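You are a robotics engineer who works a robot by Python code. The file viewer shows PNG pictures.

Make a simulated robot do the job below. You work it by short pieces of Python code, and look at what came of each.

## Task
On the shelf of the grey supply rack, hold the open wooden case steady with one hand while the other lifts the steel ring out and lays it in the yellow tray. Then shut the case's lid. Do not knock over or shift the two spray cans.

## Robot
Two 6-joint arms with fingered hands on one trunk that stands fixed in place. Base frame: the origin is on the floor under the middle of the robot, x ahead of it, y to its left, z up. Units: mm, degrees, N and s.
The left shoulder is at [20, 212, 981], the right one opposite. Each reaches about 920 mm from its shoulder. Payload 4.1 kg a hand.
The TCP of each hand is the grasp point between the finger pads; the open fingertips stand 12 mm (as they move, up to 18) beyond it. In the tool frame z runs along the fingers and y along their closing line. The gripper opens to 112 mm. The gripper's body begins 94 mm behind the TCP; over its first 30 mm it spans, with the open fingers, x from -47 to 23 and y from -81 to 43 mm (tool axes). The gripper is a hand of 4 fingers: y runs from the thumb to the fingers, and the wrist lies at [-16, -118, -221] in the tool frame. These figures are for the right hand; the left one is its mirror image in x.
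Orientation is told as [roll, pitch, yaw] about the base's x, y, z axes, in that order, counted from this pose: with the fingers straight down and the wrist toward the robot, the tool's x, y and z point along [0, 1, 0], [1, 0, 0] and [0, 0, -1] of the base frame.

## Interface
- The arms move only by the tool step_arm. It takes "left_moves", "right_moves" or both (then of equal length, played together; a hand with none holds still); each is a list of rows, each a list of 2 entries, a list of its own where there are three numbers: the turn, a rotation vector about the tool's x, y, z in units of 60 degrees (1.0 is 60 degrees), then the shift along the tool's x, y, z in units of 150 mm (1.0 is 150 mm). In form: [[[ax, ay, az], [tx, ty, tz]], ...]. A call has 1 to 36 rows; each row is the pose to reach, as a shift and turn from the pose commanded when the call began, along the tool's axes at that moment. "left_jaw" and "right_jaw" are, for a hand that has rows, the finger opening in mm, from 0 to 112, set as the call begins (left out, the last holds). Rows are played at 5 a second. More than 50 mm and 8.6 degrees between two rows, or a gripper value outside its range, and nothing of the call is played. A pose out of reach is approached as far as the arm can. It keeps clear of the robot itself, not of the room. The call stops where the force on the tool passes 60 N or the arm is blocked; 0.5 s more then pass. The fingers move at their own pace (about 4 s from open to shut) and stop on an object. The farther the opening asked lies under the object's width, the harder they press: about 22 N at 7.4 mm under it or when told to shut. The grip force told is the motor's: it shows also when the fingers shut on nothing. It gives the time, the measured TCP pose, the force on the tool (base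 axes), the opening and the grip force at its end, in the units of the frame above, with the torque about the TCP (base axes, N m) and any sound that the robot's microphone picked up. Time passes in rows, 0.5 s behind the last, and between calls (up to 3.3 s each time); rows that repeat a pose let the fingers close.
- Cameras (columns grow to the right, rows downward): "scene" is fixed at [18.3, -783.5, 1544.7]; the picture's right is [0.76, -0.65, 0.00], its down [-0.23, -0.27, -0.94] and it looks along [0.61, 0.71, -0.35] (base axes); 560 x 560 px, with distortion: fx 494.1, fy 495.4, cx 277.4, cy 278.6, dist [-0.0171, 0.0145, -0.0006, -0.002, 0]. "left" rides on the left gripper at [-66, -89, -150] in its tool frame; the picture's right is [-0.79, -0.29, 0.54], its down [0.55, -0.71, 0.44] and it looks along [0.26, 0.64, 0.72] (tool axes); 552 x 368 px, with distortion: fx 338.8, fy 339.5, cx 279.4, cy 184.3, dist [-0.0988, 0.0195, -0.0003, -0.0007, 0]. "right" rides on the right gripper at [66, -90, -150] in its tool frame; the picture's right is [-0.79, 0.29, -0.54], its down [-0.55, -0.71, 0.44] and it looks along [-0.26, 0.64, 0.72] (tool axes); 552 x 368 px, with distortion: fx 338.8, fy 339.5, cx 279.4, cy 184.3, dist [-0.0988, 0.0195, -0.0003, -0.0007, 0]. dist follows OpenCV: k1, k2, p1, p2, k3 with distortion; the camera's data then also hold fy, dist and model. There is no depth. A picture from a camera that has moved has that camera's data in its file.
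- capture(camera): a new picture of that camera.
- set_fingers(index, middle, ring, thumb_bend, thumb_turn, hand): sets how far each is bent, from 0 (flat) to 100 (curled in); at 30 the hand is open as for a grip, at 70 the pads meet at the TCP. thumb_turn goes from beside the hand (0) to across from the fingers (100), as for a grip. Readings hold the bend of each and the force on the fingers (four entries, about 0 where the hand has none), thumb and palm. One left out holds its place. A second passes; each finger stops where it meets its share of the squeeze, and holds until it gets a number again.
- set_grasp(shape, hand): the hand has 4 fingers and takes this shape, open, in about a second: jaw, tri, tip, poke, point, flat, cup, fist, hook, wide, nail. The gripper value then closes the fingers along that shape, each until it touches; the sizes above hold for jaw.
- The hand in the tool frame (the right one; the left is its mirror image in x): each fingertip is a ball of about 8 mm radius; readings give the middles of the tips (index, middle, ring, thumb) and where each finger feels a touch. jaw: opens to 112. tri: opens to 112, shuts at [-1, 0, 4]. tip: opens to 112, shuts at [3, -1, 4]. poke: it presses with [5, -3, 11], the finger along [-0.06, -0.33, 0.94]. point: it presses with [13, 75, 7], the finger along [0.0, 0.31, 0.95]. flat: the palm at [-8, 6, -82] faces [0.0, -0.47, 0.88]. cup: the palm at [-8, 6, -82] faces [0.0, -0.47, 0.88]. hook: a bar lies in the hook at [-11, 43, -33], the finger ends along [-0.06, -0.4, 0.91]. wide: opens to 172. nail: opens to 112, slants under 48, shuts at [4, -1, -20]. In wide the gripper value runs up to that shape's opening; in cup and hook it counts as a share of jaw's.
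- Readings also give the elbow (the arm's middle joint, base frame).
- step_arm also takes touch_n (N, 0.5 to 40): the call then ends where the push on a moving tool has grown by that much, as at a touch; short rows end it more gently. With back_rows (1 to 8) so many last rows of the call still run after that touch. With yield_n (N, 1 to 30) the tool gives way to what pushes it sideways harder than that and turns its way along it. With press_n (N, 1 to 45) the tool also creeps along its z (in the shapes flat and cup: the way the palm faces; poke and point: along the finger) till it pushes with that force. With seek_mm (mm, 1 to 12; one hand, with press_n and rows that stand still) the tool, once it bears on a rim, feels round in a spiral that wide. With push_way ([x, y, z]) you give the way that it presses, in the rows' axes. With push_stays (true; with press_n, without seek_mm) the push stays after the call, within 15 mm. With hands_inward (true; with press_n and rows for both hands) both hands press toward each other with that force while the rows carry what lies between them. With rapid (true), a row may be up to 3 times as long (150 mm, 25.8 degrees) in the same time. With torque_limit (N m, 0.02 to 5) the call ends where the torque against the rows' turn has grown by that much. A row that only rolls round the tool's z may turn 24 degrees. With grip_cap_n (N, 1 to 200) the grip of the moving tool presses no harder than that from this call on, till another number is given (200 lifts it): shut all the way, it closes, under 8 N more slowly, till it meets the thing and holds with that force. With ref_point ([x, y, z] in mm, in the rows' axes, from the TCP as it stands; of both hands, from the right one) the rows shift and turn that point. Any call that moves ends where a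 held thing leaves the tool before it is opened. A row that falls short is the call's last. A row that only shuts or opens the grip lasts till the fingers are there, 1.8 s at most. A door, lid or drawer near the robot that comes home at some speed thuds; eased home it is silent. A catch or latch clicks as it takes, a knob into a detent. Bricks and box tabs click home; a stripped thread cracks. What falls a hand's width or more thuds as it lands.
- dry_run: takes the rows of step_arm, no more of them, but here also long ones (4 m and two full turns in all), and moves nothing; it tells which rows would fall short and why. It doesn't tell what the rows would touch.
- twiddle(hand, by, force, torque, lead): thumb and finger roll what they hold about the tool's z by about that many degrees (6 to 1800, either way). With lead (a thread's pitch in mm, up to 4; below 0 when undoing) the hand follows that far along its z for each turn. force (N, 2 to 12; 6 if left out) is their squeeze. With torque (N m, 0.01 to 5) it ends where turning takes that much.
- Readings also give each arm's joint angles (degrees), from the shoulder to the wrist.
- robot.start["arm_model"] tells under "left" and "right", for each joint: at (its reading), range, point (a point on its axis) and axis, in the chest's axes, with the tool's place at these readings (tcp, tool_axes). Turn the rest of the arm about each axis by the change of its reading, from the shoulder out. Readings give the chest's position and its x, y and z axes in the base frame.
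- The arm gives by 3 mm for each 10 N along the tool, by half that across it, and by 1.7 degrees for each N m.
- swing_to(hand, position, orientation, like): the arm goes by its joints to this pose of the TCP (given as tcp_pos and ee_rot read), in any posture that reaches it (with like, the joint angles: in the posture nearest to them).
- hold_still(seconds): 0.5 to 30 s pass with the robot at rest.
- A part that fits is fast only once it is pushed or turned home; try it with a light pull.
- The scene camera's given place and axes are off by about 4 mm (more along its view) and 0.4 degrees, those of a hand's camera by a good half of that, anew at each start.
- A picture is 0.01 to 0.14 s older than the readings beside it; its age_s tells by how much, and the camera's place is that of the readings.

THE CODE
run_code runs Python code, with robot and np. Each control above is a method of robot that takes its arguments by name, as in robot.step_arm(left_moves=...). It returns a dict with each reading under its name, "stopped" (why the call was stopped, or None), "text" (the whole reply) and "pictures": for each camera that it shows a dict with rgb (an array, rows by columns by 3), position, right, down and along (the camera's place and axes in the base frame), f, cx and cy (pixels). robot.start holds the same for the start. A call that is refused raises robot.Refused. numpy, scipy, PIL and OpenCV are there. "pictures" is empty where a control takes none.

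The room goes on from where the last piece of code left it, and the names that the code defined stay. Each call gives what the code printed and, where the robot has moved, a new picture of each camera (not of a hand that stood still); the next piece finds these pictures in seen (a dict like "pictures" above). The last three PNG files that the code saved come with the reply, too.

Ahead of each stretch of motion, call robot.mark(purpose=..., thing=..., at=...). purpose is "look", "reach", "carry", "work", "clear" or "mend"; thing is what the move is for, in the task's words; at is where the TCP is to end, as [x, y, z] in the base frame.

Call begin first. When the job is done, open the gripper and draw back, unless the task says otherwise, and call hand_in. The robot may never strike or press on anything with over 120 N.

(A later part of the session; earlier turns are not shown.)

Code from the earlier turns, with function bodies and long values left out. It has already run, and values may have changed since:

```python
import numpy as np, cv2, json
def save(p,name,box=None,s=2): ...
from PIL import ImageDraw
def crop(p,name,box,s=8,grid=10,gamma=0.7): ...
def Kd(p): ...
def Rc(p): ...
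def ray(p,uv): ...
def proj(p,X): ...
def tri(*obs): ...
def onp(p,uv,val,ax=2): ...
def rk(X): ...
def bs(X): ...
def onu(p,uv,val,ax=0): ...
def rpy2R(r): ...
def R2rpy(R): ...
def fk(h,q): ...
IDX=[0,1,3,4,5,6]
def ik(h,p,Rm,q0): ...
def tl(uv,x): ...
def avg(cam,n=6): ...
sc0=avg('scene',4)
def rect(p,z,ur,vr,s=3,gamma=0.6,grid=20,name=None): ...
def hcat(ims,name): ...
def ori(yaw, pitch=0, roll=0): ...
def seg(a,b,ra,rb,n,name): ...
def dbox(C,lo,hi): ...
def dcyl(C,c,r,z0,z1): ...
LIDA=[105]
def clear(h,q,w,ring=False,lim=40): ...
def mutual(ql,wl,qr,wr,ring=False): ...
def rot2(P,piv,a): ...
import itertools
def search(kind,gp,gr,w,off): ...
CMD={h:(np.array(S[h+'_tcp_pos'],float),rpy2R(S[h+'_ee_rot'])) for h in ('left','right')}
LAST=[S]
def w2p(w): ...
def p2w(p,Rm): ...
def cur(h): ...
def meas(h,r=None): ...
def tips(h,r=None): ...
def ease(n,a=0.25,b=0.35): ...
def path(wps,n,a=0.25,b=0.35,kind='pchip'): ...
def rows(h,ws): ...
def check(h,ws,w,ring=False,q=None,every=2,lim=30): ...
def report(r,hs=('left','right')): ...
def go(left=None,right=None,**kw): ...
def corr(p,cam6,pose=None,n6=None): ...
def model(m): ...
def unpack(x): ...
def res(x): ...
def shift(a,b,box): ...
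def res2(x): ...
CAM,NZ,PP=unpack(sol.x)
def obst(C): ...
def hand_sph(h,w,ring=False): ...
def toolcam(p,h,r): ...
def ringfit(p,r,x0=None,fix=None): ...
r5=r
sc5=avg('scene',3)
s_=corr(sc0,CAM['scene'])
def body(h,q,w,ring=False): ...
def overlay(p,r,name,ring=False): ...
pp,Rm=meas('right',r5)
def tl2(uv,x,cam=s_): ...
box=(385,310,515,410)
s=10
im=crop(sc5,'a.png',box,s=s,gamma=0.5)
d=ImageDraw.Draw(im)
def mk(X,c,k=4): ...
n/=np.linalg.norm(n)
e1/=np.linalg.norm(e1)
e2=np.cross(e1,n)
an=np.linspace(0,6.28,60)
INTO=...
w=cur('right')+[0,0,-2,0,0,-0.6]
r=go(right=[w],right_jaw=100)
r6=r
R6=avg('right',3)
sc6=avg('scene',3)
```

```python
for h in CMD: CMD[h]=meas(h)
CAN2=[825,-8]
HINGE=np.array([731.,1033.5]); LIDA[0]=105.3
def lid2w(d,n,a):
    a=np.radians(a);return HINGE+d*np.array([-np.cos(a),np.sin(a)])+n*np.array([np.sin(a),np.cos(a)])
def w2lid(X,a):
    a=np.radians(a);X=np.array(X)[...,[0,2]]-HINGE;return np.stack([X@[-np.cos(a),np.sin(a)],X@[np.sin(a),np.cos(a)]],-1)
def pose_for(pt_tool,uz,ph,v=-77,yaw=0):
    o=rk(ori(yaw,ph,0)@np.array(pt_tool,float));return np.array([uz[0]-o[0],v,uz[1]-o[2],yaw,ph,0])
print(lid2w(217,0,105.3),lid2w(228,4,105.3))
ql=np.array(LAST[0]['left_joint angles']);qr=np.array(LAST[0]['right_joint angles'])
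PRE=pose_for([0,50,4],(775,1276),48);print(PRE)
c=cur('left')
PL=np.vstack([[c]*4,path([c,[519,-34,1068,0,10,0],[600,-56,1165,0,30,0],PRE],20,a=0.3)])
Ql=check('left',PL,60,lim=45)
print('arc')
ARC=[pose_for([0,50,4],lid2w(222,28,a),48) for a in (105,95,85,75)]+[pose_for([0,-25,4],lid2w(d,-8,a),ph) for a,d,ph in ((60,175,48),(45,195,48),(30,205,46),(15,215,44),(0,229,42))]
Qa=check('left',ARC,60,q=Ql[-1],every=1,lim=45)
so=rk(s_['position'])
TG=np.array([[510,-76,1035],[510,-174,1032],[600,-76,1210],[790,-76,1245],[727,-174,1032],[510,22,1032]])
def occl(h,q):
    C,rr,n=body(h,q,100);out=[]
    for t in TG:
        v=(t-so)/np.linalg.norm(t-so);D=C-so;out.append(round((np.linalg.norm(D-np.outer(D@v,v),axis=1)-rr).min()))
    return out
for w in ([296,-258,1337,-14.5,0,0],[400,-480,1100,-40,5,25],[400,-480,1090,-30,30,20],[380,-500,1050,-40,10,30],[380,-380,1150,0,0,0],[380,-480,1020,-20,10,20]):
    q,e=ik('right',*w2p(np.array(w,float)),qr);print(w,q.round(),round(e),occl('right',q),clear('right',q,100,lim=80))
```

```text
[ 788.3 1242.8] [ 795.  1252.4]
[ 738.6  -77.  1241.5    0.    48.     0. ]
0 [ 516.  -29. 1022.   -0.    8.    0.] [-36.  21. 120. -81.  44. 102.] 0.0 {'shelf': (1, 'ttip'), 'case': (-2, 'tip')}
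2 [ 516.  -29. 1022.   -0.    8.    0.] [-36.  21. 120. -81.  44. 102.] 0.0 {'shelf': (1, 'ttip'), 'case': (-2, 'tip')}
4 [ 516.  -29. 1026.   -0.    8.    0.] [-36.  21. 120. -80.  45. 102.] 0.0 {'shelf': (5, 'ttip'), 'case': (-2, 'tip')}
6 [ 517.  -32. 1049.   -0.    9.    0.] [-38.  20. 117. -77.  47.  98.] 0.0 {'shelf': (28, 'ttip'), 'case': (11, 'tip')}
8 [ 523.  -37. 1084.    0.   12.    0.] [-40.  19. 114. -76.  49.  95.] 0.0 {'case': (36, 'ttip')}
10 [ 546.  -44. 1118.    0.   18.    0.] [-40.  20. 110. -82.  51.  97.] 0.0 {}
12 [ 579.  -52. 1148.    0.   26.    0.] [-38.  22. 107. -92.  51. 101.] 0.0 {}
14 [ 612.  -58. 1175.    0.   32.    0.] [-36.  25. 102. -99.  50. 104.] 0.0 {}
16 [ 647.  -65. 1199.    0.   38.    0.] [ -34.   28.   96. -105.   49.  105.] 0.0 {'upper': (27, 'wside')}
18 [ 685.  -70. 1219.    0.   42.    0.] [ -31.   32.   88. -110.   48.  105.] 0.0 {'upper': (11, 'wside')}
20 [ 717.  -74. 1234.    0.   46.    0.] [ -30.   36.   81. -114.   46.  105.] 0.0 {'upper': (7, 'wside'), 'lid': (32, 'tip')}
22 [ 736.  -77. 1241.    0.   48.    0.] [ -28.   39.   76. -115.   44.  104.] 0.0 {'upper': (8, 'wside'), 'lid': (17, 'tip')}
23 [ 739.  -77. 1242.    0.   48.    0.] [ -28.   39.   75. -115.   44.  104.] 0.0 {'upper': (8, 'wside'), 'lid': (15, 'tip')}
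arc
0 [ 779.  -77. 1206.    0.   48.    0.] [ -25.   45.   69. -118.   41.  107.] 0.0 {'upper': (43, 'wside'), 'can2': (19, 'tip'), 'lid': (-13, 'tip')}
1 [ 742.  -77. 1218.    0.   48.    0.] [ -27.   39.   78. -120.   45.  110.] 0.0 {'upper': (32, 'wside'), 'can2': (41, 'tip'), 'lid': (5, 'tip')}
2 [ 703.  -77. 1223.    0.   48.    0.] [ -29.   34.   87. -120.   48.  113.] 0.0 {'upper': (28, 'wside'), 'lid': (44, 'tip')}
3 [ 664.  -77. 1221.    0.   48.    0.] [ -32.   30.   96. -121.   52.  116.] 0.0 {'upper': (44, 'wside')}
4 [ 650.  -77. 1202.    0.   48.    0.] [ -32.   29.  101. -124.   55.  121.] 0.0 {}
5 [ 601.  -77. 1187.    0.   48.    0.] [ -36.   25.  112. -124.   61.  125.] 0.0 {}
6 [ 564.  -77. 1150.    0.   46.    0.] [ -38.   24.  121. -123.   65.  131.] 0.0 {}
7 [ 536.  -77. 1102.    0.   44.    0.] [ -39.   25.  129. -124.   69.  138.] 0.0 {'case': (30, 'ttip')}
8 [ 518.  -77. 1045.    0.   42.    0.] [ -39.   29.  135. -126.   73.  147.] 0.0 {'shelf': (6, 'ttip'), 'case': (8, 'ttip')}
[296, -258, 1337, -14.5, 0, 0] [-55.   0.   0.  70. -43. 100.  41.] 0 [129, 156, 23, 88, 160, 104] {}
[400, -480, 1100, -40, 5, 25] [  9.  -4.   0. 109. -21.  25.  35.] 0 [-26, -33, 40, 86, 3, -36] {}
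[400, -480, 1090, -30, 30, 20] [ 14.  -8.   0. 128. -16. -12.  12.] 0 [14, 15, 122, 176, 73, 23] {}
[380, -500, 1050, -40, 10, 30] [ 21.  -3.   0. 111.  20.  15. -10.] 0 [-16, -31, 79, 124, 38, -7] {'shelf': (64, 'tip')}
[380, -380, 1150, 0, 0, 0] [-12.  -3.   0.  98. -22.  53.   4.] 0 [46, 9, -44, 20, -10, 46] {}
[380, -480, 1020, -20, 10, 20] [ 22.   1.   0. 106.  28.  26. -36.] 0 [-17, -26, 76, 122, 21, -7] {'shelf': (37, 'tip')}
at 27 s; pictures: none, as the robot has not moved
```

```python
def body(h,q,w,ring=False):
    p,Rm,P,AX=fk(h,q); C,r,n=hand_sph(h,w,ring); C=p+C@Rm.T
    a=AX[5]*(1 if h=='right' else -1); f=(P[5]-P[4])/np.linalg.norm(P[5]-P[4])
    s=seg(P[3],P[4]+f*20,55,45,4,'fore')+seg(P[4]+f*30+a*10,P[5]+a*72,42,42,7,'fore')+seg(P[5],P[5]+a*72,50,46,4,'wside')+seg(P[2],P[3],60,55,5,'upper')
    return rk(np.vstack([C,[a for a,_,_ in s]])),np.r_[r,[a for _,a,_ in s]],n+[a for _,_,a in s]
TCR=toolcam(R6,'right',r6)
def view(w,X):
    p,Rm=w2p(np.array(w,float));return proj(TCR,(bs(X)-p)@Rm).round().tolist()
for w in ([380,-400,1150,0,5,10],[400,-420,1140,0,10,15],[400,-420,1150,-10,10,15],[390,-400,1160,5,10,10]):
    q,e=ik('right',*w2p(np.array(w,float)),qr);print(w,q.round(),occl('right',q),view(w,TG[:4]))
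c=cur('right');REST=[390,-410,1150,-5,8,14]
PR=path([c,[683.5,-527.5,1045,-53,3.2,21.5],[678,-526,1082,-53,3.2,27.5],[645,-520,1103,-52,3,29],[520,-480,1112,-36,5,23],REST],24,a=0.3)
Qr=check('right',PR,100,lim=40)
PRE=pose_for([0,50,4],(778,1274),51);print(PRE)
c=cur('left')
PL=np.vstack([[c]*5,path([c,[517,-34,1068,0,10,0],[600,-56,1165,0,32,0],PRE],19,a=0.3)])
Ql=check('left',PL,84,lim=45)
print([mutual(a,84,b,100)[0] for a,b in zip(Ql,Qr)], [mutual(a,40,Qr[-1],100)[0] for a in Qa])
print(robot.dry_run(left_moves=rows('left',PL),right_moves=rows('right',PR))['text'])
```

```text
[380, -400, 1150, 0, 5, 10] [ -1.  -3.   0.  92.  -2.  52. -12.] [26, 27, -39, 18, -14, 30] [[-25.0, 49.0], [60.0, 98.0], [31.0, -169.0], [157.0, -187.0]]
[400, -420, 1140, 0, 10, 15] [  7.   0.   0.  88.  13.  50. -26.] [26, 10, -29, 12, -35, 6] [[-49.0, 81.0], [35.0, 123.0], [2.0, -128.0], [130.0, -143.0]]
[400, -420, 1150, -10, 10, 15] [ 2. -4.  0. 95. -1. 42. -6.] [12, 8, -29, 34, -22, 15] [[-124.0, 110.0], [-15.0, 148.0], [-111.0, -144.0], [46.0, -163.0]]
[390, -400, 1160, 5, 10, 10] [  1.  -3.   0.  89.   6.  51. -23.] [25, 23, -44, 18, -17, 28] [[-6.0, 70.0], [69.0, 120.0], [70.0, -114.0], [183.0, -126.0]]
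0 [ 682. -527. 1024.  -53.    3.   18.] [  2.  51.  39. -39.  50.  54.] 0.0 {'shelf': (8, 'ttip'), 'can': (17, 'cam'), 'tray': (10, 'thumb')}
2 [ 683. -527. 1041.  -53.    3.   21.] [  2.  51.  36. -35.  50.  51.] 0.0 {'shelf': (25, 'ttip'), 'can': (32, 'cam'), 'tray': (9, 'tip')}
4 [ 680. -527. 1074.  -53.    3.   27.] [  3.  48.  35. -29.  49.  50.] 0.0 {'tray': (16, 'tip')}
6 [ 650. -521. 1102.  -52.    3.   29.] [  3.  38.  50. -29.  43.  52.] 0.0 {'upper': (37, 'wrist'), 'tray': (23, 'ttip')}
8 [ 608. -511. 1107.  -49.    3.   28.] [  3.  28.  66. -29.  37.  51.] 0.0 {'upper': (39, 'wrist'), 'tray': (32, 'tip')}
10 [ 565. -497. 1109.  -43.    4.   26.] [  4.  21.  77. -27.  34.  45.] 0.0 {'tray': (33, 'tip')}
12 [ 525. -482. 1111.  -37.    5.   23.] [  4.  15.  84. -22.  33.  35.] 0.0 {}
14 [ 488. -466. 1117.  -30.    6.   21.] [  4.   9.  89. -16.  34.  24.] 0.0 {}
16 [ 453. -449. 1126.  -22.    6.   19.] [  3.   4.  91. -10.  37.  12.] 0.0 {}
18 [ 423. -432. 1136.  -15.    7.   17.] [ 3.  1. 93. -4. 41.  1.] 0.0 {}
20 [ 402. -418. 1144.   -9.    8.   15.] [ 2. -2. 93. -0. 45. -7.] 0.0 {}
22 [ 391. -411. 1149.   -5.    8.   14.] [  2.  -3.  93.   1.  47. -11.] 0.0 {}
23 [ 390. -410. 1150.   -5.    8.   14.] [  2.  -3.  93.   2.  47. -11.] 0.0 {}
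[ 743.4  -77.  1237.7    0.    51.     0. ]
0 [ 516.  -29. 1022.   -0.    8.    0.] [-36.  21. 120. -81.  44. 102.] 0.0 {'shelf': (3, 'ttip'), 'case': (-2, 'tip')}
2 [ 516.  -29. 1022.   -0.    8.    0.] [-36.  21. 120. -81.  44. 102.] 0.0 {'shelf': (3, 'ttip'), 'case': (-2, 'tip')}
4 [ 516.  -29. 1022.   -0.    8.    0.] [-36.  21. 120. -81.  44. 102.] 0.0 {'shelf': (3, 'ttip'), 'case': (-2, 'tip')}
6 [ 516.  -30. 1036.   -0.    8.    0.] [-37.  21. 119. -79.  46. 100.] 0.0 {'shelf': (16, 'ttip'), 'case': (0, 'tip')}
8 [ 517.  -34. 1071.    0.   10.    0.] [-39.  19. 115. -76.  49.  96.] 0.0 {'case': (33, 'tip')}
10 [ 534.  -41. 1108.    0.   16.    0.] [-40.  19. 112. -81.  51.  97.] 0.0 {}
12 [ 568.  -50. 1141.    0.   25.    0.] [-38.  21. 109. -92.  51. 103.] 0.0 {}
14 [ 605.  -57. 1169.    0.   33.    0.] [ -36.   24.  105. -102.   51.  107.] 0.0 {}
16 [ 642.  -64. 1193.    0.   39.    0.] [ -33.   27.   99. -110.   50.  109.] 0.0 {}
18 [ 682.  -70. 1215.    0.   45.    0.] [ -31.   31.   91. -116.   49.  111.] 0.0 {'upper': (33, 'wrist')}
20 [ 719.  -74. 1230.    0.   49.    0.] [ -28.   36.   83. -120.   47.  111.] 0.0 {'upper': (31, 'wrist'), 'lid': (27, 'tip')}
22 [ 741.  -77. 1237.    0.   51.    0.] [ -27.   39.   78. -122.   45.  111.] 0.0 {'upper': (33, 'wrist'), 'lid': (12, 'tip')}
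23 [ 743.  -77. 1238.    0.   51.    0.] [ -27.   39.   77. -122.   45.  111.] 0.0 {'upper': (33, 'wrist'), 'lid': (12, 'tip')}
[196, 197, 198, 201, 208, 217, 240, 253, 250, 247, 241, 235, 232, 233, 234, 232, 237, 246, 261, 270, 265, 263, 262, 262] [275, 260, 248, 238, 233, 230, 228, 227, 229]
every row is in reach
left fingertips at the last pose, as now bent (base frame): [[757.0, 43.0, 1241.0], [754.0, 61.0, 1242.0], [748.0, 78.0, 1245.0], [741.0, 47.0, 1224.0]]
right fingertips at the last pose, as now bent (base frame): [[511.0, -324.0, 1154.0], [513.0, -346.0, 1150.0], [431.0, -380.0, 1183.0], [397.0, -345.0, 1136.0]]
at 27 s; pictures: scene
```

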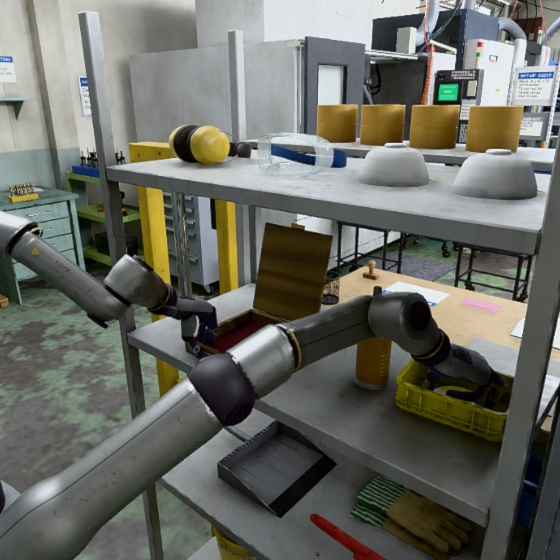

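```python
out=[]
for u,v,z,y,p,ro in itertools.product((380,410),(-380,-440),(1080,1130),(0,15),(20,32),(0,15)):
    w=[u,v,z,y,p,ro];q,e=ik('right',*w2p(np.array(w,float)),Qr[-1]);o=occl('right',q)
    out.append((min(o),w,q[IDX].round().tolist(),o,view(w,TG[:4])))
out.sort(key=lambda a:-a[0])
for o in out[:14]: print(o)
```

```text
(8, [380, -380, 1080, 0, 32, 0], [2.0, -14.0, 137.0, -16.0, -10.0, -7.0], [31, 8, 137, 191, 51, 34], [[-80.0, -4.0], [30.0, 74.0], [82.0, -163.0], [162.0, -108.0]])
(4, [410, -380, 1080, 0, 32, 0], [-0.0, -9.0, 132.0, -7.0, -9.0, -15.0], [16, 4, 122, 182, 41, 5], [[-123.0, -12.0], [5.0, 77.0], [63.0, -186.0], [156.0, -118.0]])
(-6, [380, -440, 1080, 0, 32, 15], [32.0, -2.0, 105.0, 66.0, 46.0, -89.0], [1, -6, 85, 126, 35, 6], [[-76.0, 62.0], [9.0, 106.0], [32.0, -92.0], [129.0, -61.0]])
(-10, [380, -440, 1080, 15, 32, 15], [34.0, 5.0, 93.0, 60.0, 63.0, -89.0], [-1, -10, 79, 117, 32, 5], [[32.0, 79.0], [88.0, 116.0], [129.0, -42.0], [211.0, -18.0]])
(-14, [380, -380, 1130, 0, 32, 0], [-0.0, -18.0, 133.0, -33.0, -2.0, 11.0], [-11, -14, 94, 144, 7, -5], [[-98.0, 51.0], [8.0, 123.0], [57.0, -110.0], [143.0, -76.0]])
(-17, [380, -380, 1080, 0, 20, 0], [-1.0, -13.0, 131.0, -36.0, 7.0, 15.0], [-17, -14, 85, 147, 47, -10], [[-61.0, -36.0], [50.0, 44.0], [85.0, -246.0], [188.0, -183.0]])
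(-19, [380, -440, 1080, 15, 32, 0], [30.0, -3.0, 104.0, 62.0, 46.0, -99.0], [-8, -19, 75, 113, 23, -1], [[-10.0, -1.0], [56.0, 58.0], [127.0, -113.0], [206.0, -63.0]])
(-20, [410, -440, 1130, 0, 20, 15], [15.0, -0.0, 91.0, 30.0, 44.0, -46.0], [-4, -8, 3, 31, -20, -20], [[-93.0, 89.0], [-5.0, 134.0], [-12.0, -104.0], [113.0, -97.0]])
(-21, [410, -380, 1130, 15, 20, 0], [1.0, -5.0, 101.0, 16.0, 35.0, -45.0], [-15, -21, -11, 62, -9, 3], [[10.0, 38.0], [79.0, 107.0], [147.0, -111.0], [242.0, -81.0]])
(-22, [380, -380, 1080, 15, 32, 15], [27.0, -0.0, 104.0, 62.0, 55.0, -90.0], [-12, -22, 75, 118, 20, -4], [[66.0, 99.0], [128.0, 141.0], [164.0, -28.0], [239.0, -6.0]])
(-22, [380, -380, 1130, 15, 20, 15], [14.0, -2.0, 93.0, 36.0, 55.0, -56.0], [-17, -22, -3, 31, -9, -14], [[73.0, 103.0], [132.0, 146.0], [159.0, -41.0], [246.0, -39.0]])
(-22, [410, -440, 1080, 0, 32, 15], [28.0, 1.0, 102.0, 65.0, 42.0, -87.0], [-9, -22, 75, 117, 19, -2], [[-112.0, 61.0], [-18.0, 109.0], [9.0, -107.0], [119.0, -68.0]])
(-22, [410, -440, 1080, 15, 32, 15], [31.0, 8.0, 90.0, 59.0, 61.0, -86.0], [-10, -22, 72, 111, 20, -2], [[8.0, 77.0], [65.0, 116.0], [112.0, -52.0], [202.0, -24.0]])
(-22, [410, -440, 1130, 15, 20, 0], [12.0, -0.0, 90.0, 26.0, 44.0, -58.0], [6, -12, -8, 24, -22, -11], [[-31.0, 0.0], [36.0, 66.0], [104.0, -147.0], [212.0, -106.0]])
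at 27 s; pictures: none, as the robot has not moved
```

```python
c=cur('right');REST=[380,-402,1145,-3,5,11]
PR=path([c,[683.5,-527.5,1045,-53,3.2,21.5],[678,-526,1082,-53,3.2,27.5],[645,-520,1103,-52,3,29],[520,-480,1112,-36,4,23],REST],24,a=0.35)
PRE=pose_for([0,50,4],(776,1277),51)
c=cur('left')
PL=np.vstack([[c]*5,path([c,[515.5,-35,1068,0,10,0],[600,-56,1165,0,32,0],PRE],19,a=0.3)])
robot.mark(purpose='reach',thing="case's lid (left hand; the right draws back from the tray)",at=bs(PRE[:3]).round().tolist())
r=go(PL,PR,left_jaw=84)
r7=r;L7=avg('left',3);sc7=avg('scene',3)
print(r['left_fingertips'])
print('tray shift',shift(sc0,sc7,(392,398,500,445)),'can',shift(sc0,sc7,(350,285,396,395)),'case',shift(sc0,sc7,(180,335,260,385)))
crop(L7,'a.png',(0,0,552,368),s=2.6,gamma=0.6,grid=20)
crop(sc7,'b.png',(190,180,350,320),s=8,gamma=0.6,grid=10)
```

```text
t 32.0 stopped None
left [ 742.3  -76.3 1241.4    0.4   51.1   -0.2] F [-1.   0.3  0.2] T [0.01, -0.03, -0.02] w 85.4 g 0.0 ff [0.0, 0.1, 0.0, 0.1, 0.0, 0.0] bend [40.0, 40.0, 40.0, 39.0, 99.0]
  tips [[776.7, -87.2, 1276.7], [775.5, -65.3, 1277.1], [774.2, -43.4, 1279.3], [714.5, -76.1, 1199.0]] q [-27.2, 39.4, 0.0, 76.4, -121.7, 45.0, 110.3]
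right [ 381.5 -402.8 1143.6   -3.1    5.3   11.2] F [-0.2 -0.2 -0.2] T [0.01, -0.01, -0.01] w 101.6 g 0.1 ff [0.0, 0.0, 0.0, 0.0, 0.0, 0.0] bend [34.0, 34.0, 94.0, 33.0, 98.0]
  tips [[439.8, -394.6, 1146.5], [439.4, -415.5, 1143.1], [354.9, -436.7, 1180.5], [323.3, -399.0, 1134.7]] q [-0.5, -3.8, 0.0, 94.4, -2.9, 49.0, -9.0]
[[-11.2, 49.1, 4.6], [10.7, 48.7, 3.5], [32.6, 49.7, 1.1], [0.4, -50.5, 5.0]]
tray shift (0.922, [0.09000000357627869, 0.07000000029802322]) can (0.999, [-0.03999999910593033, -0.009999999776482582]) case (0.903, [0.20999999344348907, 0.20999999344348907])
at 32 s; pictures: scene, right, left, a.png, b.png
```

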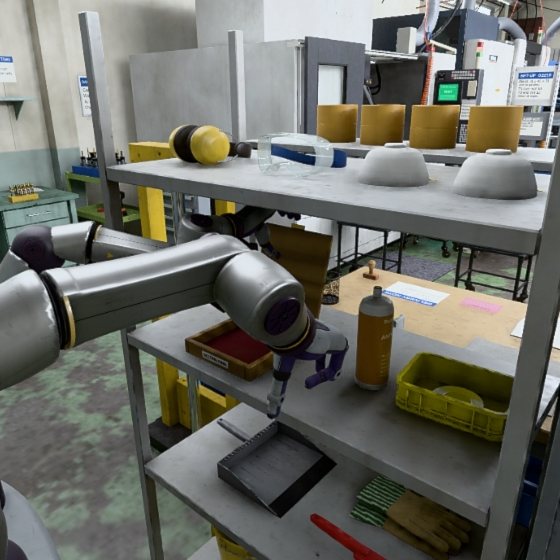

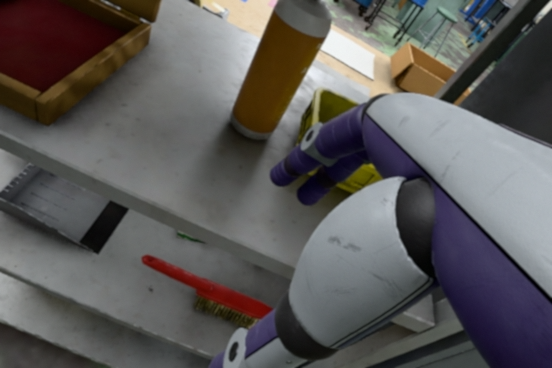

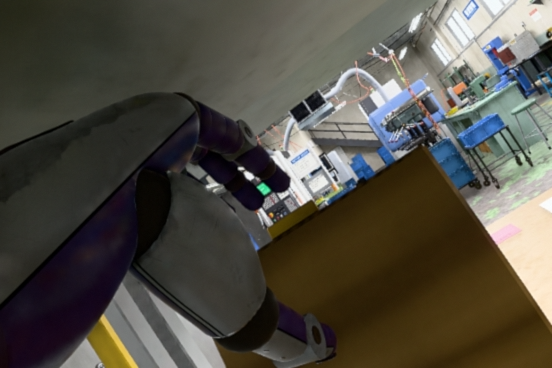

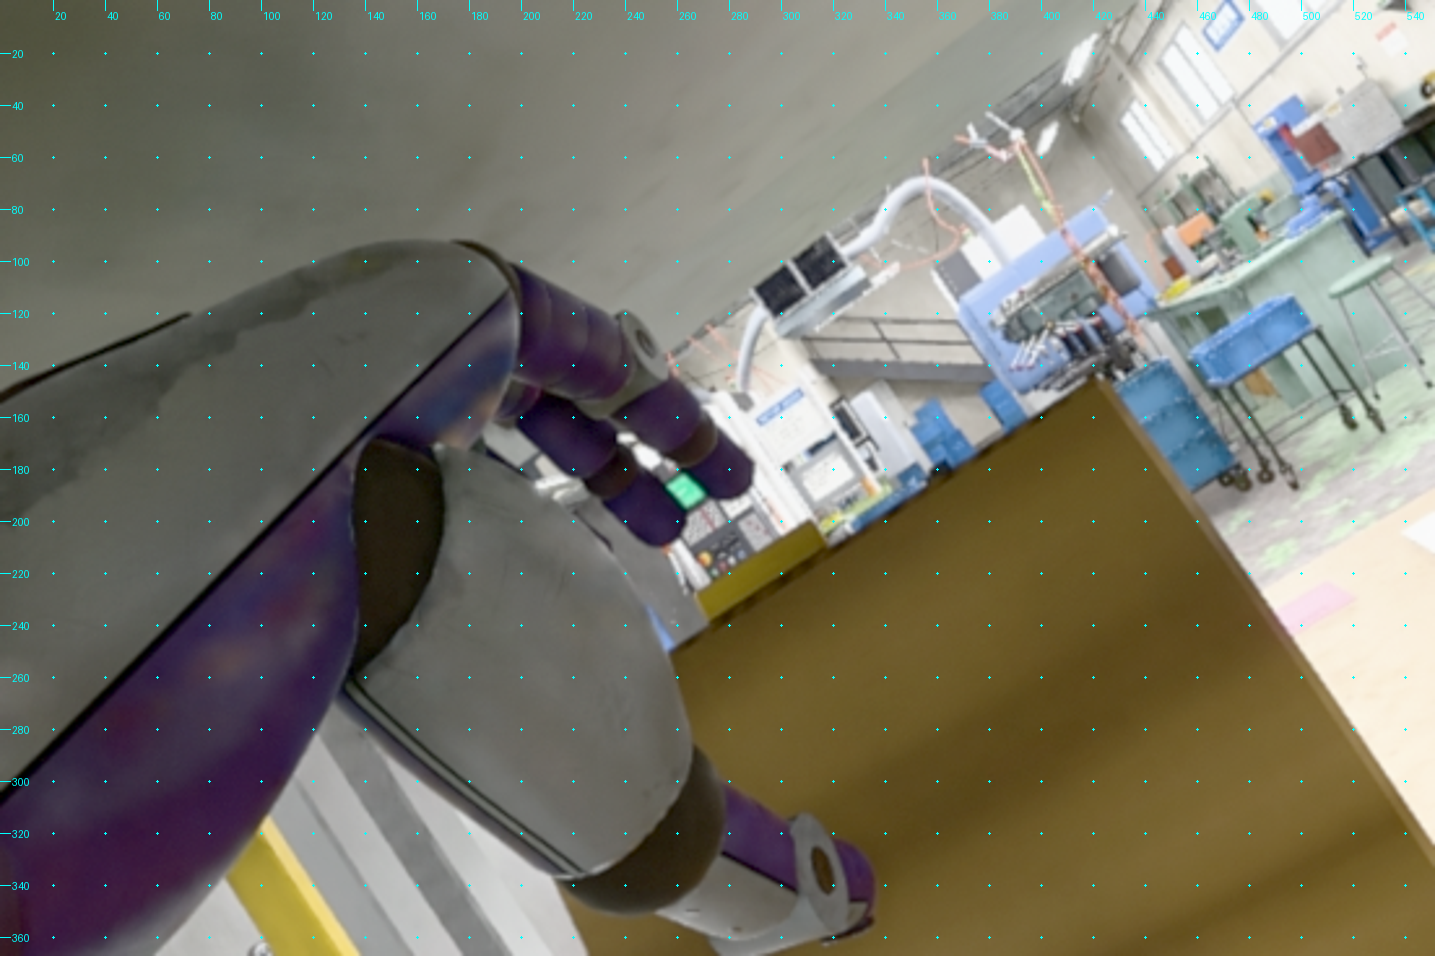

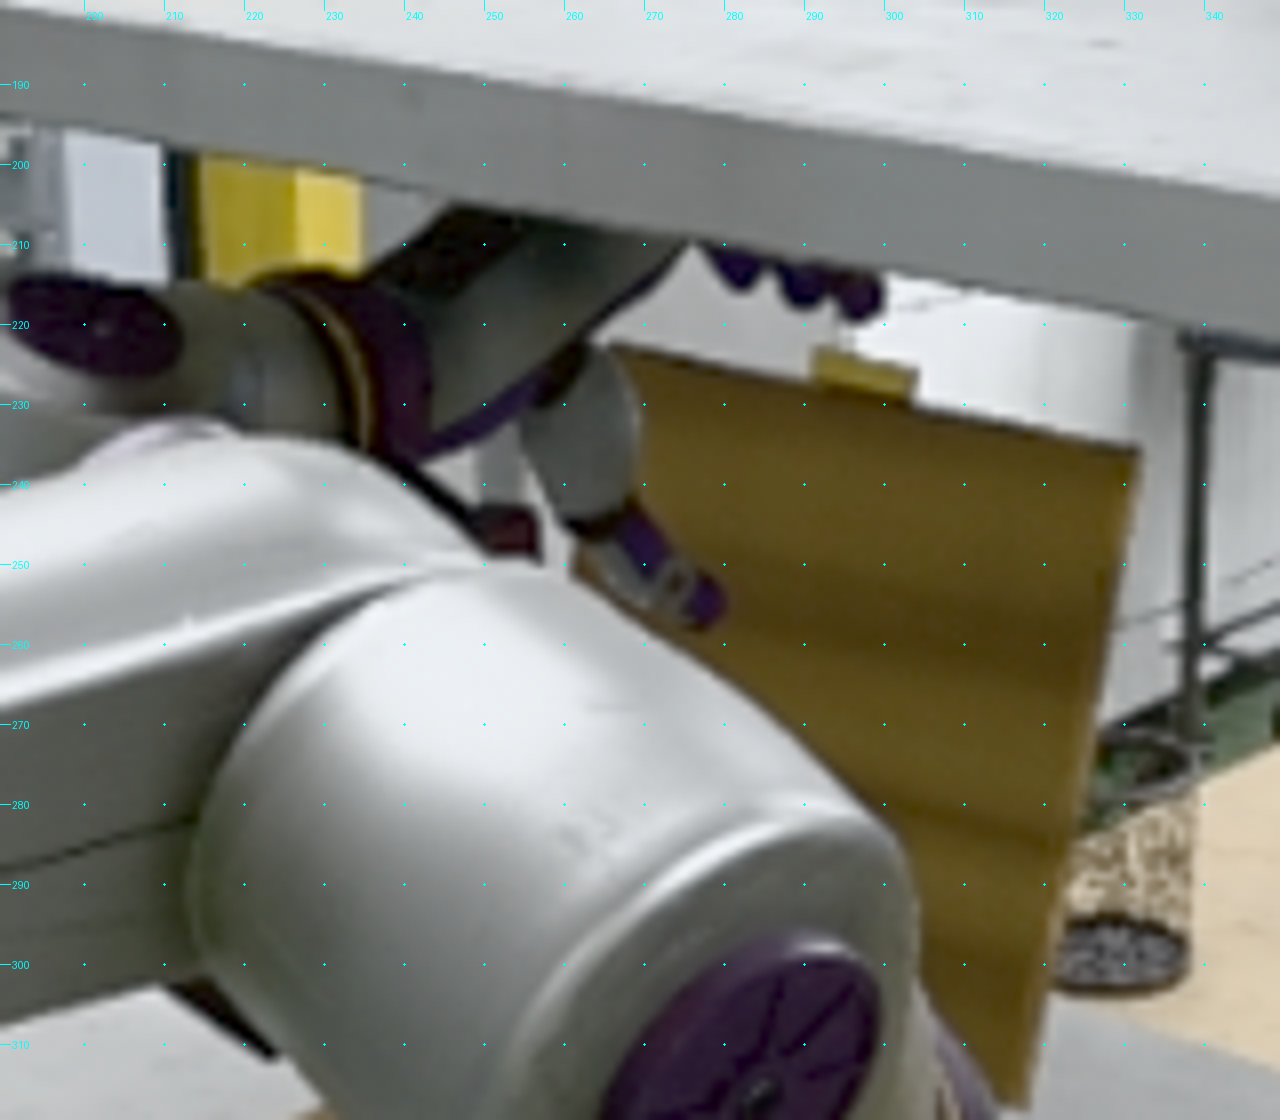

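```python
L7c=corr(L7,CAM['left'])
crop(L7,'a.png',(220,110,340,250),s=9,gamma=0.5)
crop(L7,'b.png',(390,120,480,210),s=9,gamma=0.5)
for n,a,b in [('TR inner',(421,145.5),(331,235.7)),('TR outer',(424.5,144),(332.3,235.8)),('tab TR',(311.5,199),(303.7,225.7)),('tab TL',(266.5,228),(291.3,222.7)),('tab BR',(317,209),(303.3,230)),('tab BL',(272,238),(290.7,227.3))]:
    X,e=tri((L7c,a),(s_,b));print(n,rk(X),e,w2lid(rk(X),105.3))
print('left edge',onu(L7c,(222,358),22,1),'right edge',onu(L7c,(530,300),-174,1),onu(L7c,(421,145.5),-174,1))
print([proj(s_,bs(t))[0] for t in tips('left')],[proj(L7c,bs(t))[0] for t in tips('left')])
TCL=toolcam(L7,'left',r7)
print('index pip',onp(TCL,(247.5,131.5),-21,0),'thumb ip',onp(TCL,(315.5,333.5),-10,0),'dip',onp(TCL,(268,172),-14,0))
print('hinge', w2lid(onu(PP['L1'],(374.5,27),-174,1),105.3), onu(PP['R1'],(258,111.5),22,1),onu(PP['R2'],(271,87.5),22,1), rk(tri((PP['L1'],(374.5,27)),(s_,(314.5,328.3)),(PP['R0'],(168.5,63.5)))[0]))
R7=avg('right',3);crop(R7,'c.png',(0,0,200,140),s=7,gamma=0.6)
```

```text
TR inner [ 786.9 -174.2 1243.1] [array([0., 0.]), array([-0., -0.])] [216.9  -1.4]
TR outer [ 788.6 -176.6 1242.7] [array([-0.2, -0.2]), array([0. , 0.1])] [217.    0.4]
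tab TR [ 786.6  -97.7 1253.4] [array([-0.8, -0.4]), array([0.1, 0.2])] [226.8  -4.4]
tab TL [ 789.9  -58.3 1253.7] [array([-1. , -0.4]), array([0.2, 0.3])] [227.9  -1.3]
tab BR [ 783.8  -98.1 1244.9] [array([0.9, 0.5]), array([-0.1, -0.3])] [217.9  -4.8]
tab BL [ 783.7  -60.7 1245.2] [array([0.6, 0.3]), array([-0.1, -0.2])] [218.1  -5. ]
left edge [ 775.5   22.  1191.2] right edge [ 757.  -174.  1142.5] [ 785.8 -174.  1243.2]
[array([297.7, 216.2]), array([290. , 214.8]), array([282.4, 212.7]), array([276.9, 253.9])] [array([275.1, 179.5]), array([248.1, 197.6]), array([220.8, 212.5]), array([314.4, 339.6])]
index pip [-21.   54.3 -35.8] thumb ip [-10.  -54.3 -15.8] dip [-14.   44.1 -10. ]
hinge [-0.4  0.4] [ 734.1   22.  1030.3] [ 733.6   22.  1032.1] [ 731.2 -174.  1034. ]
at 32 s; pictures: a.png, b.png, c.png
```

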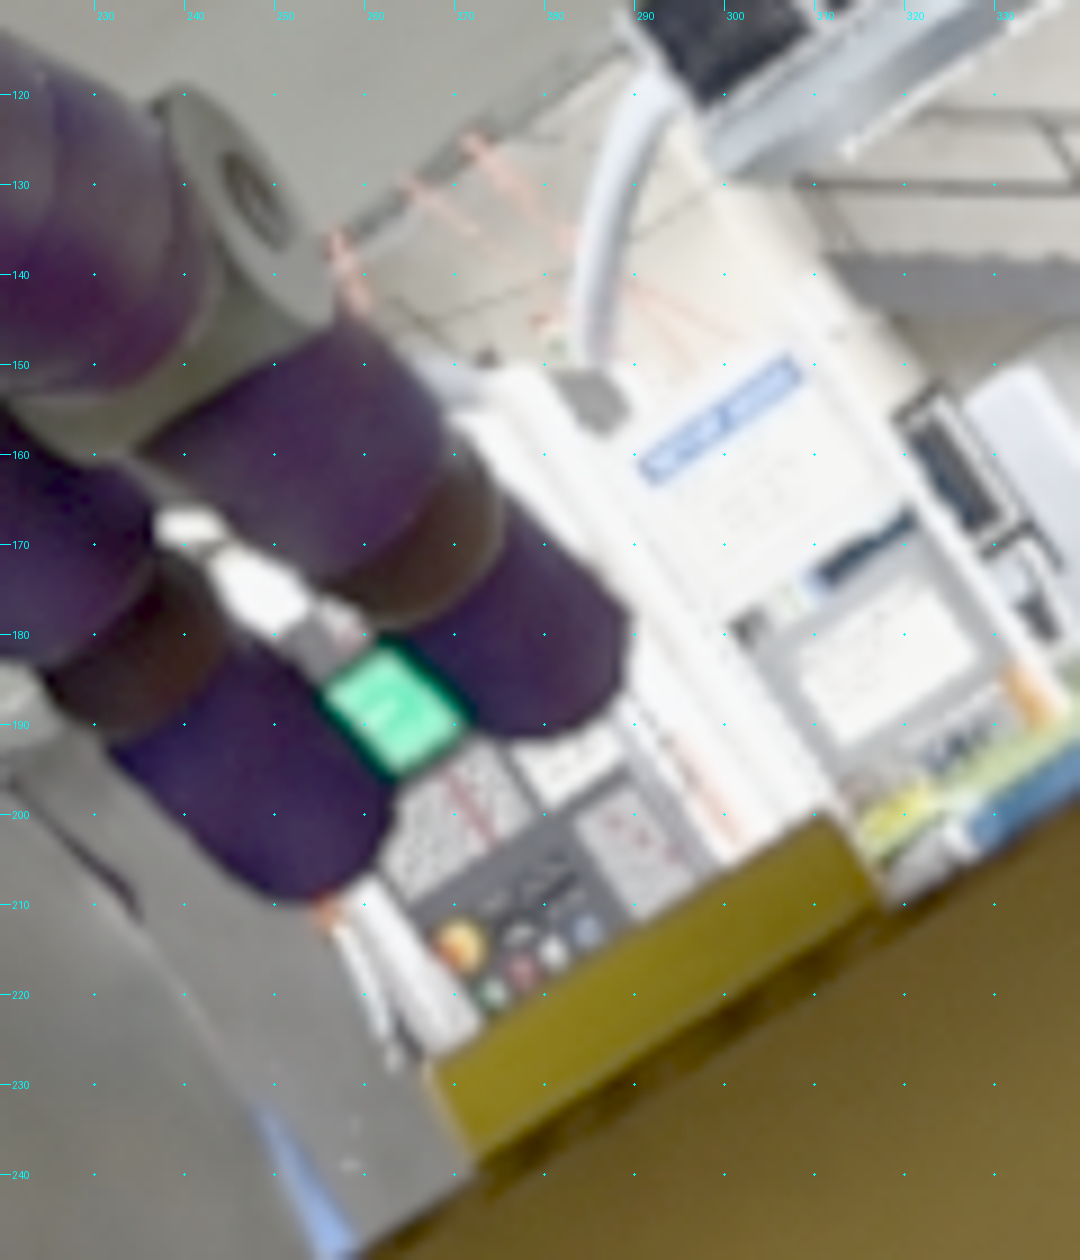

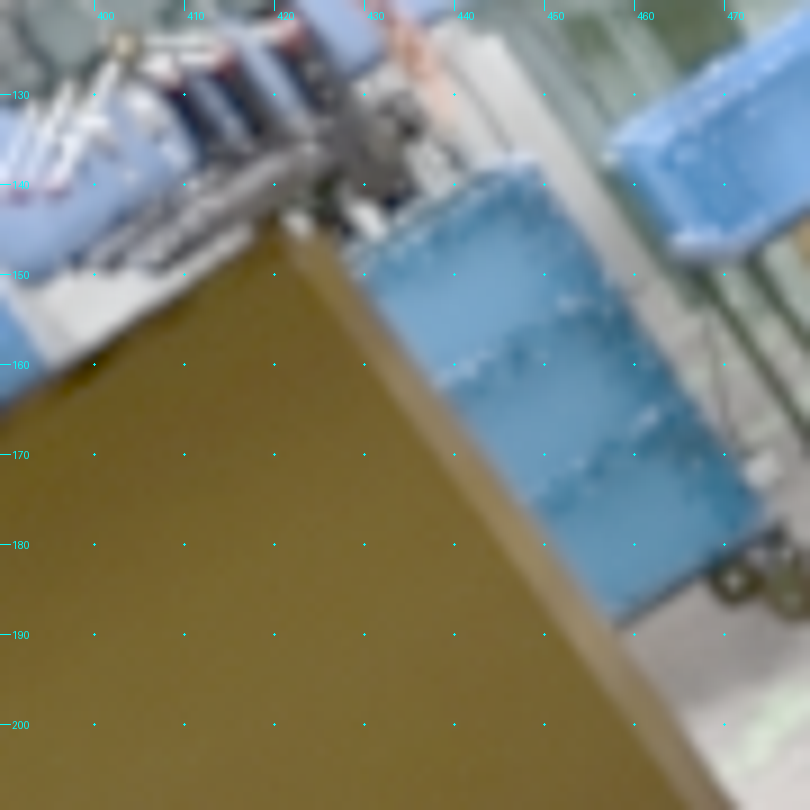

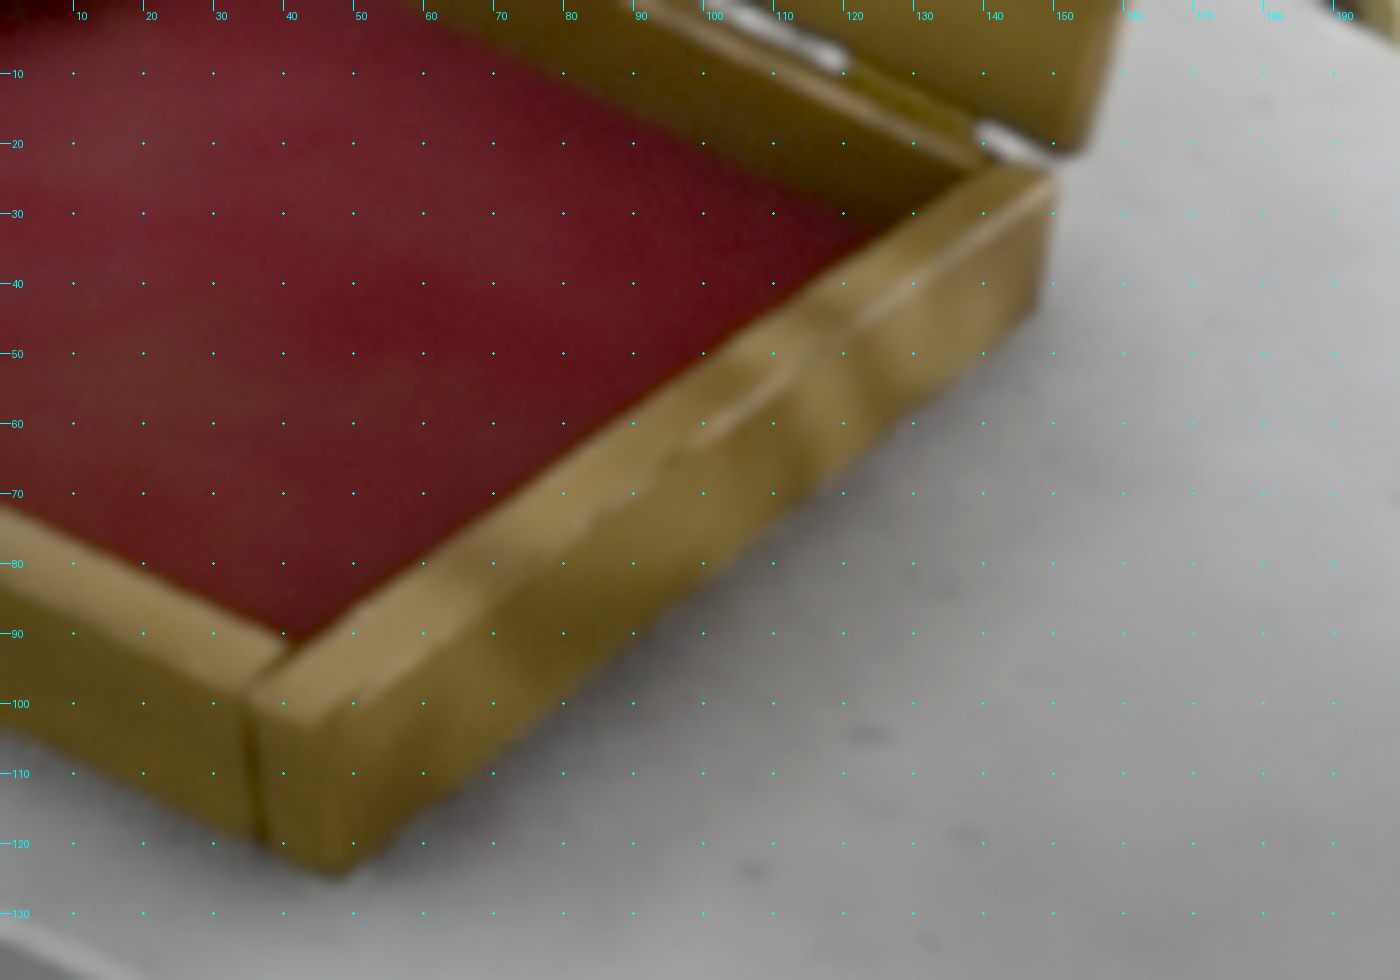

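```python
CMD['left']=((CMD['left'][0]+meas('left')[0])/2,CMD['left'][1])
HOOK=pose_for([0,44.5,4.3],lid2w(220,31,105.3),43)
PL=path([cur('left'),pose_for([0,46,4.3],(803,1266),48),HOOK],7,a=0.3,b=0.4)
print(HOOK)
Q=check('left',PL,72,lim=45,every=1)
def d2seg(P,A,B):
    t=np.clip((P-A)@(B-A)/((B-A)@(B-A)),0,1);return np.linalg.norm(P-A-t*(B-A))
for w in PL:
    p,Rm=w2p(w);T=w2lid(rk(p+np.array([[0,44.5,4.3],[0,51,-35],[0,-44.5,4.5]])@Rm.T),105.3)
    print(T.round().tolist(),round(d2seg(np.array([228,7.]),T[0],T[1])-7.5,1),round(-T[2,1]-9.5,1))
r=go(left=PL,left_jaw=72,grip_cap_n=8)
r8=r;L8=avg('left',3);sc8=avg('scene',3)
print('lid',shift(sc7,sc8,(310,228,340,300)))
crop(L8,'a.png',(120,60,460,368),s=3.5,gamma=0.55,grid=20)
crop(sc8,'b.png',(230,190,350,300),s=9,gamma=0.55,grid=10)
```

```text
[ 783.5  -77.  1210.3    0.    43.     0. ]
0 [ 747.  -77. 1241.    0.   51.    0.] [ -27.   40.   75. -121.   44.  109.] 0.0 {'upper': (28, 'wrist'), 'lid': (10, 'tip')}
1 [ 757.  -77. 1239.    0.   50.    0.] [ -27.   42.   71. -118.   43.  106.] 0.0 {'upper': (26, 'wrist'), 'lid': (4, 'tip')}
2 [ 767.  -77. 1236.    0.   48.    0.] [ -26.   43.   68. -114.   41.  102.] 0.0 {'upper': (24, 'wrist'), 'lid': (2, 'tip')}
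3 [ 774.  -77. 1231.    0.   47.    0.] [ -26.   45.   65. -110.   40.   98.] 0.0 {'upper': (22, 'wrist'), 'lid': (2, 'tip')}
4 [ 780.  -77. 1222.    0.   45.    0.] [ -26.   46.   62. -106.   40.   95.] 0.0 {'upper': (24, 'wrist'), 'can2': (37, 'tip'), 'lid': (0, 'tip')}
5 [ 783.  -77. 1214.    0.   44.    0.] [ -26.   47.   61. -104.   40.   92.] 0.0 {'upper': (26, 'wrist'), 'can2': (28, 'tip'), 'lid': (-4, 'tip')}
6 [ 783.  -77. 1210.    0.   43.    0.] [ -26.   48.   61. -103.   40.   91.] 0.0 {'upper': (27, 'wrist'), 'can2': (25, 'tip'), 'lid': (-4, 'tip')}
[[243.0, -18.0], [265.0, -51.0], [162.0, -54.0]] 21.3 44.2
[[244.0, -6.0], [266.0, -39.0], [163.0, -44.0]] 13.0 34.1
[[243.0, 5.0], [266.0, -27.0], [163.0, -34.0]] 7.1 24.8
[[239.0, 14.0], [263.0, -17.0], [160.0, -27.0]] 5.4 17.7
[[231.0, 23.0], [256.0, -8.0], [154.0, -21.0]] 5.0 11.3
[[223.0, 29.0], [249.0, -1.0], [147.0, -17.0]] 3.2 7.3
[[220.0, 31.0], [246.0, 1.0], [144.0, -16.0]] 2.2 6.1
t 33.7 stopped None
left [ 786.2  -78.  1208.8   -0.    43.2   -0.3] F [ 0.  -0.5  0.2] T [0.0, 0.02, 0.02] w 72.1 g 0.0 ff [0.0, 0.0, 0.0, 0.0, 0.0, 0.0] bend [44.0, 44.0, 44.0, 45.0, 99.0]
  tips [[821.3, -87.8, 1234.5], [821.1, -66.9, 1235.6], [819.4, -45.7, 1239.6], [755.6, -77.3, 1176.8]] q [-26.1, 47.7, 0.0, 60.3, -103.1, 39.2, 91.7]
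right [ 381.6 -402.9 1143.7   -3.1    5.3   11.2] F [-0.6  0.5 -0.7] T [0.01, -0.02, -0.03] w 101.6 g 0.0 ff [0.0, 0.0, 0.0, 0.0, 0.0, 0.0] bend [34.0, 34.0, 94.0, 33.0, 98.0]
  tips [[439.9, -394.7, 1146.6], [439.4, -415.6, 1143.2], [355.0, -436.8, 1180.6], [323.3, -399.1, 1134.8]] q [-0.5, -3.8, 0.0, 94.3, -2.9, 49.0, -9.0]
lid (0.978, [0.15000000596046448, -0.03999999910593033])
at 34 s; pictures: scene, left, a.png, b.png
```

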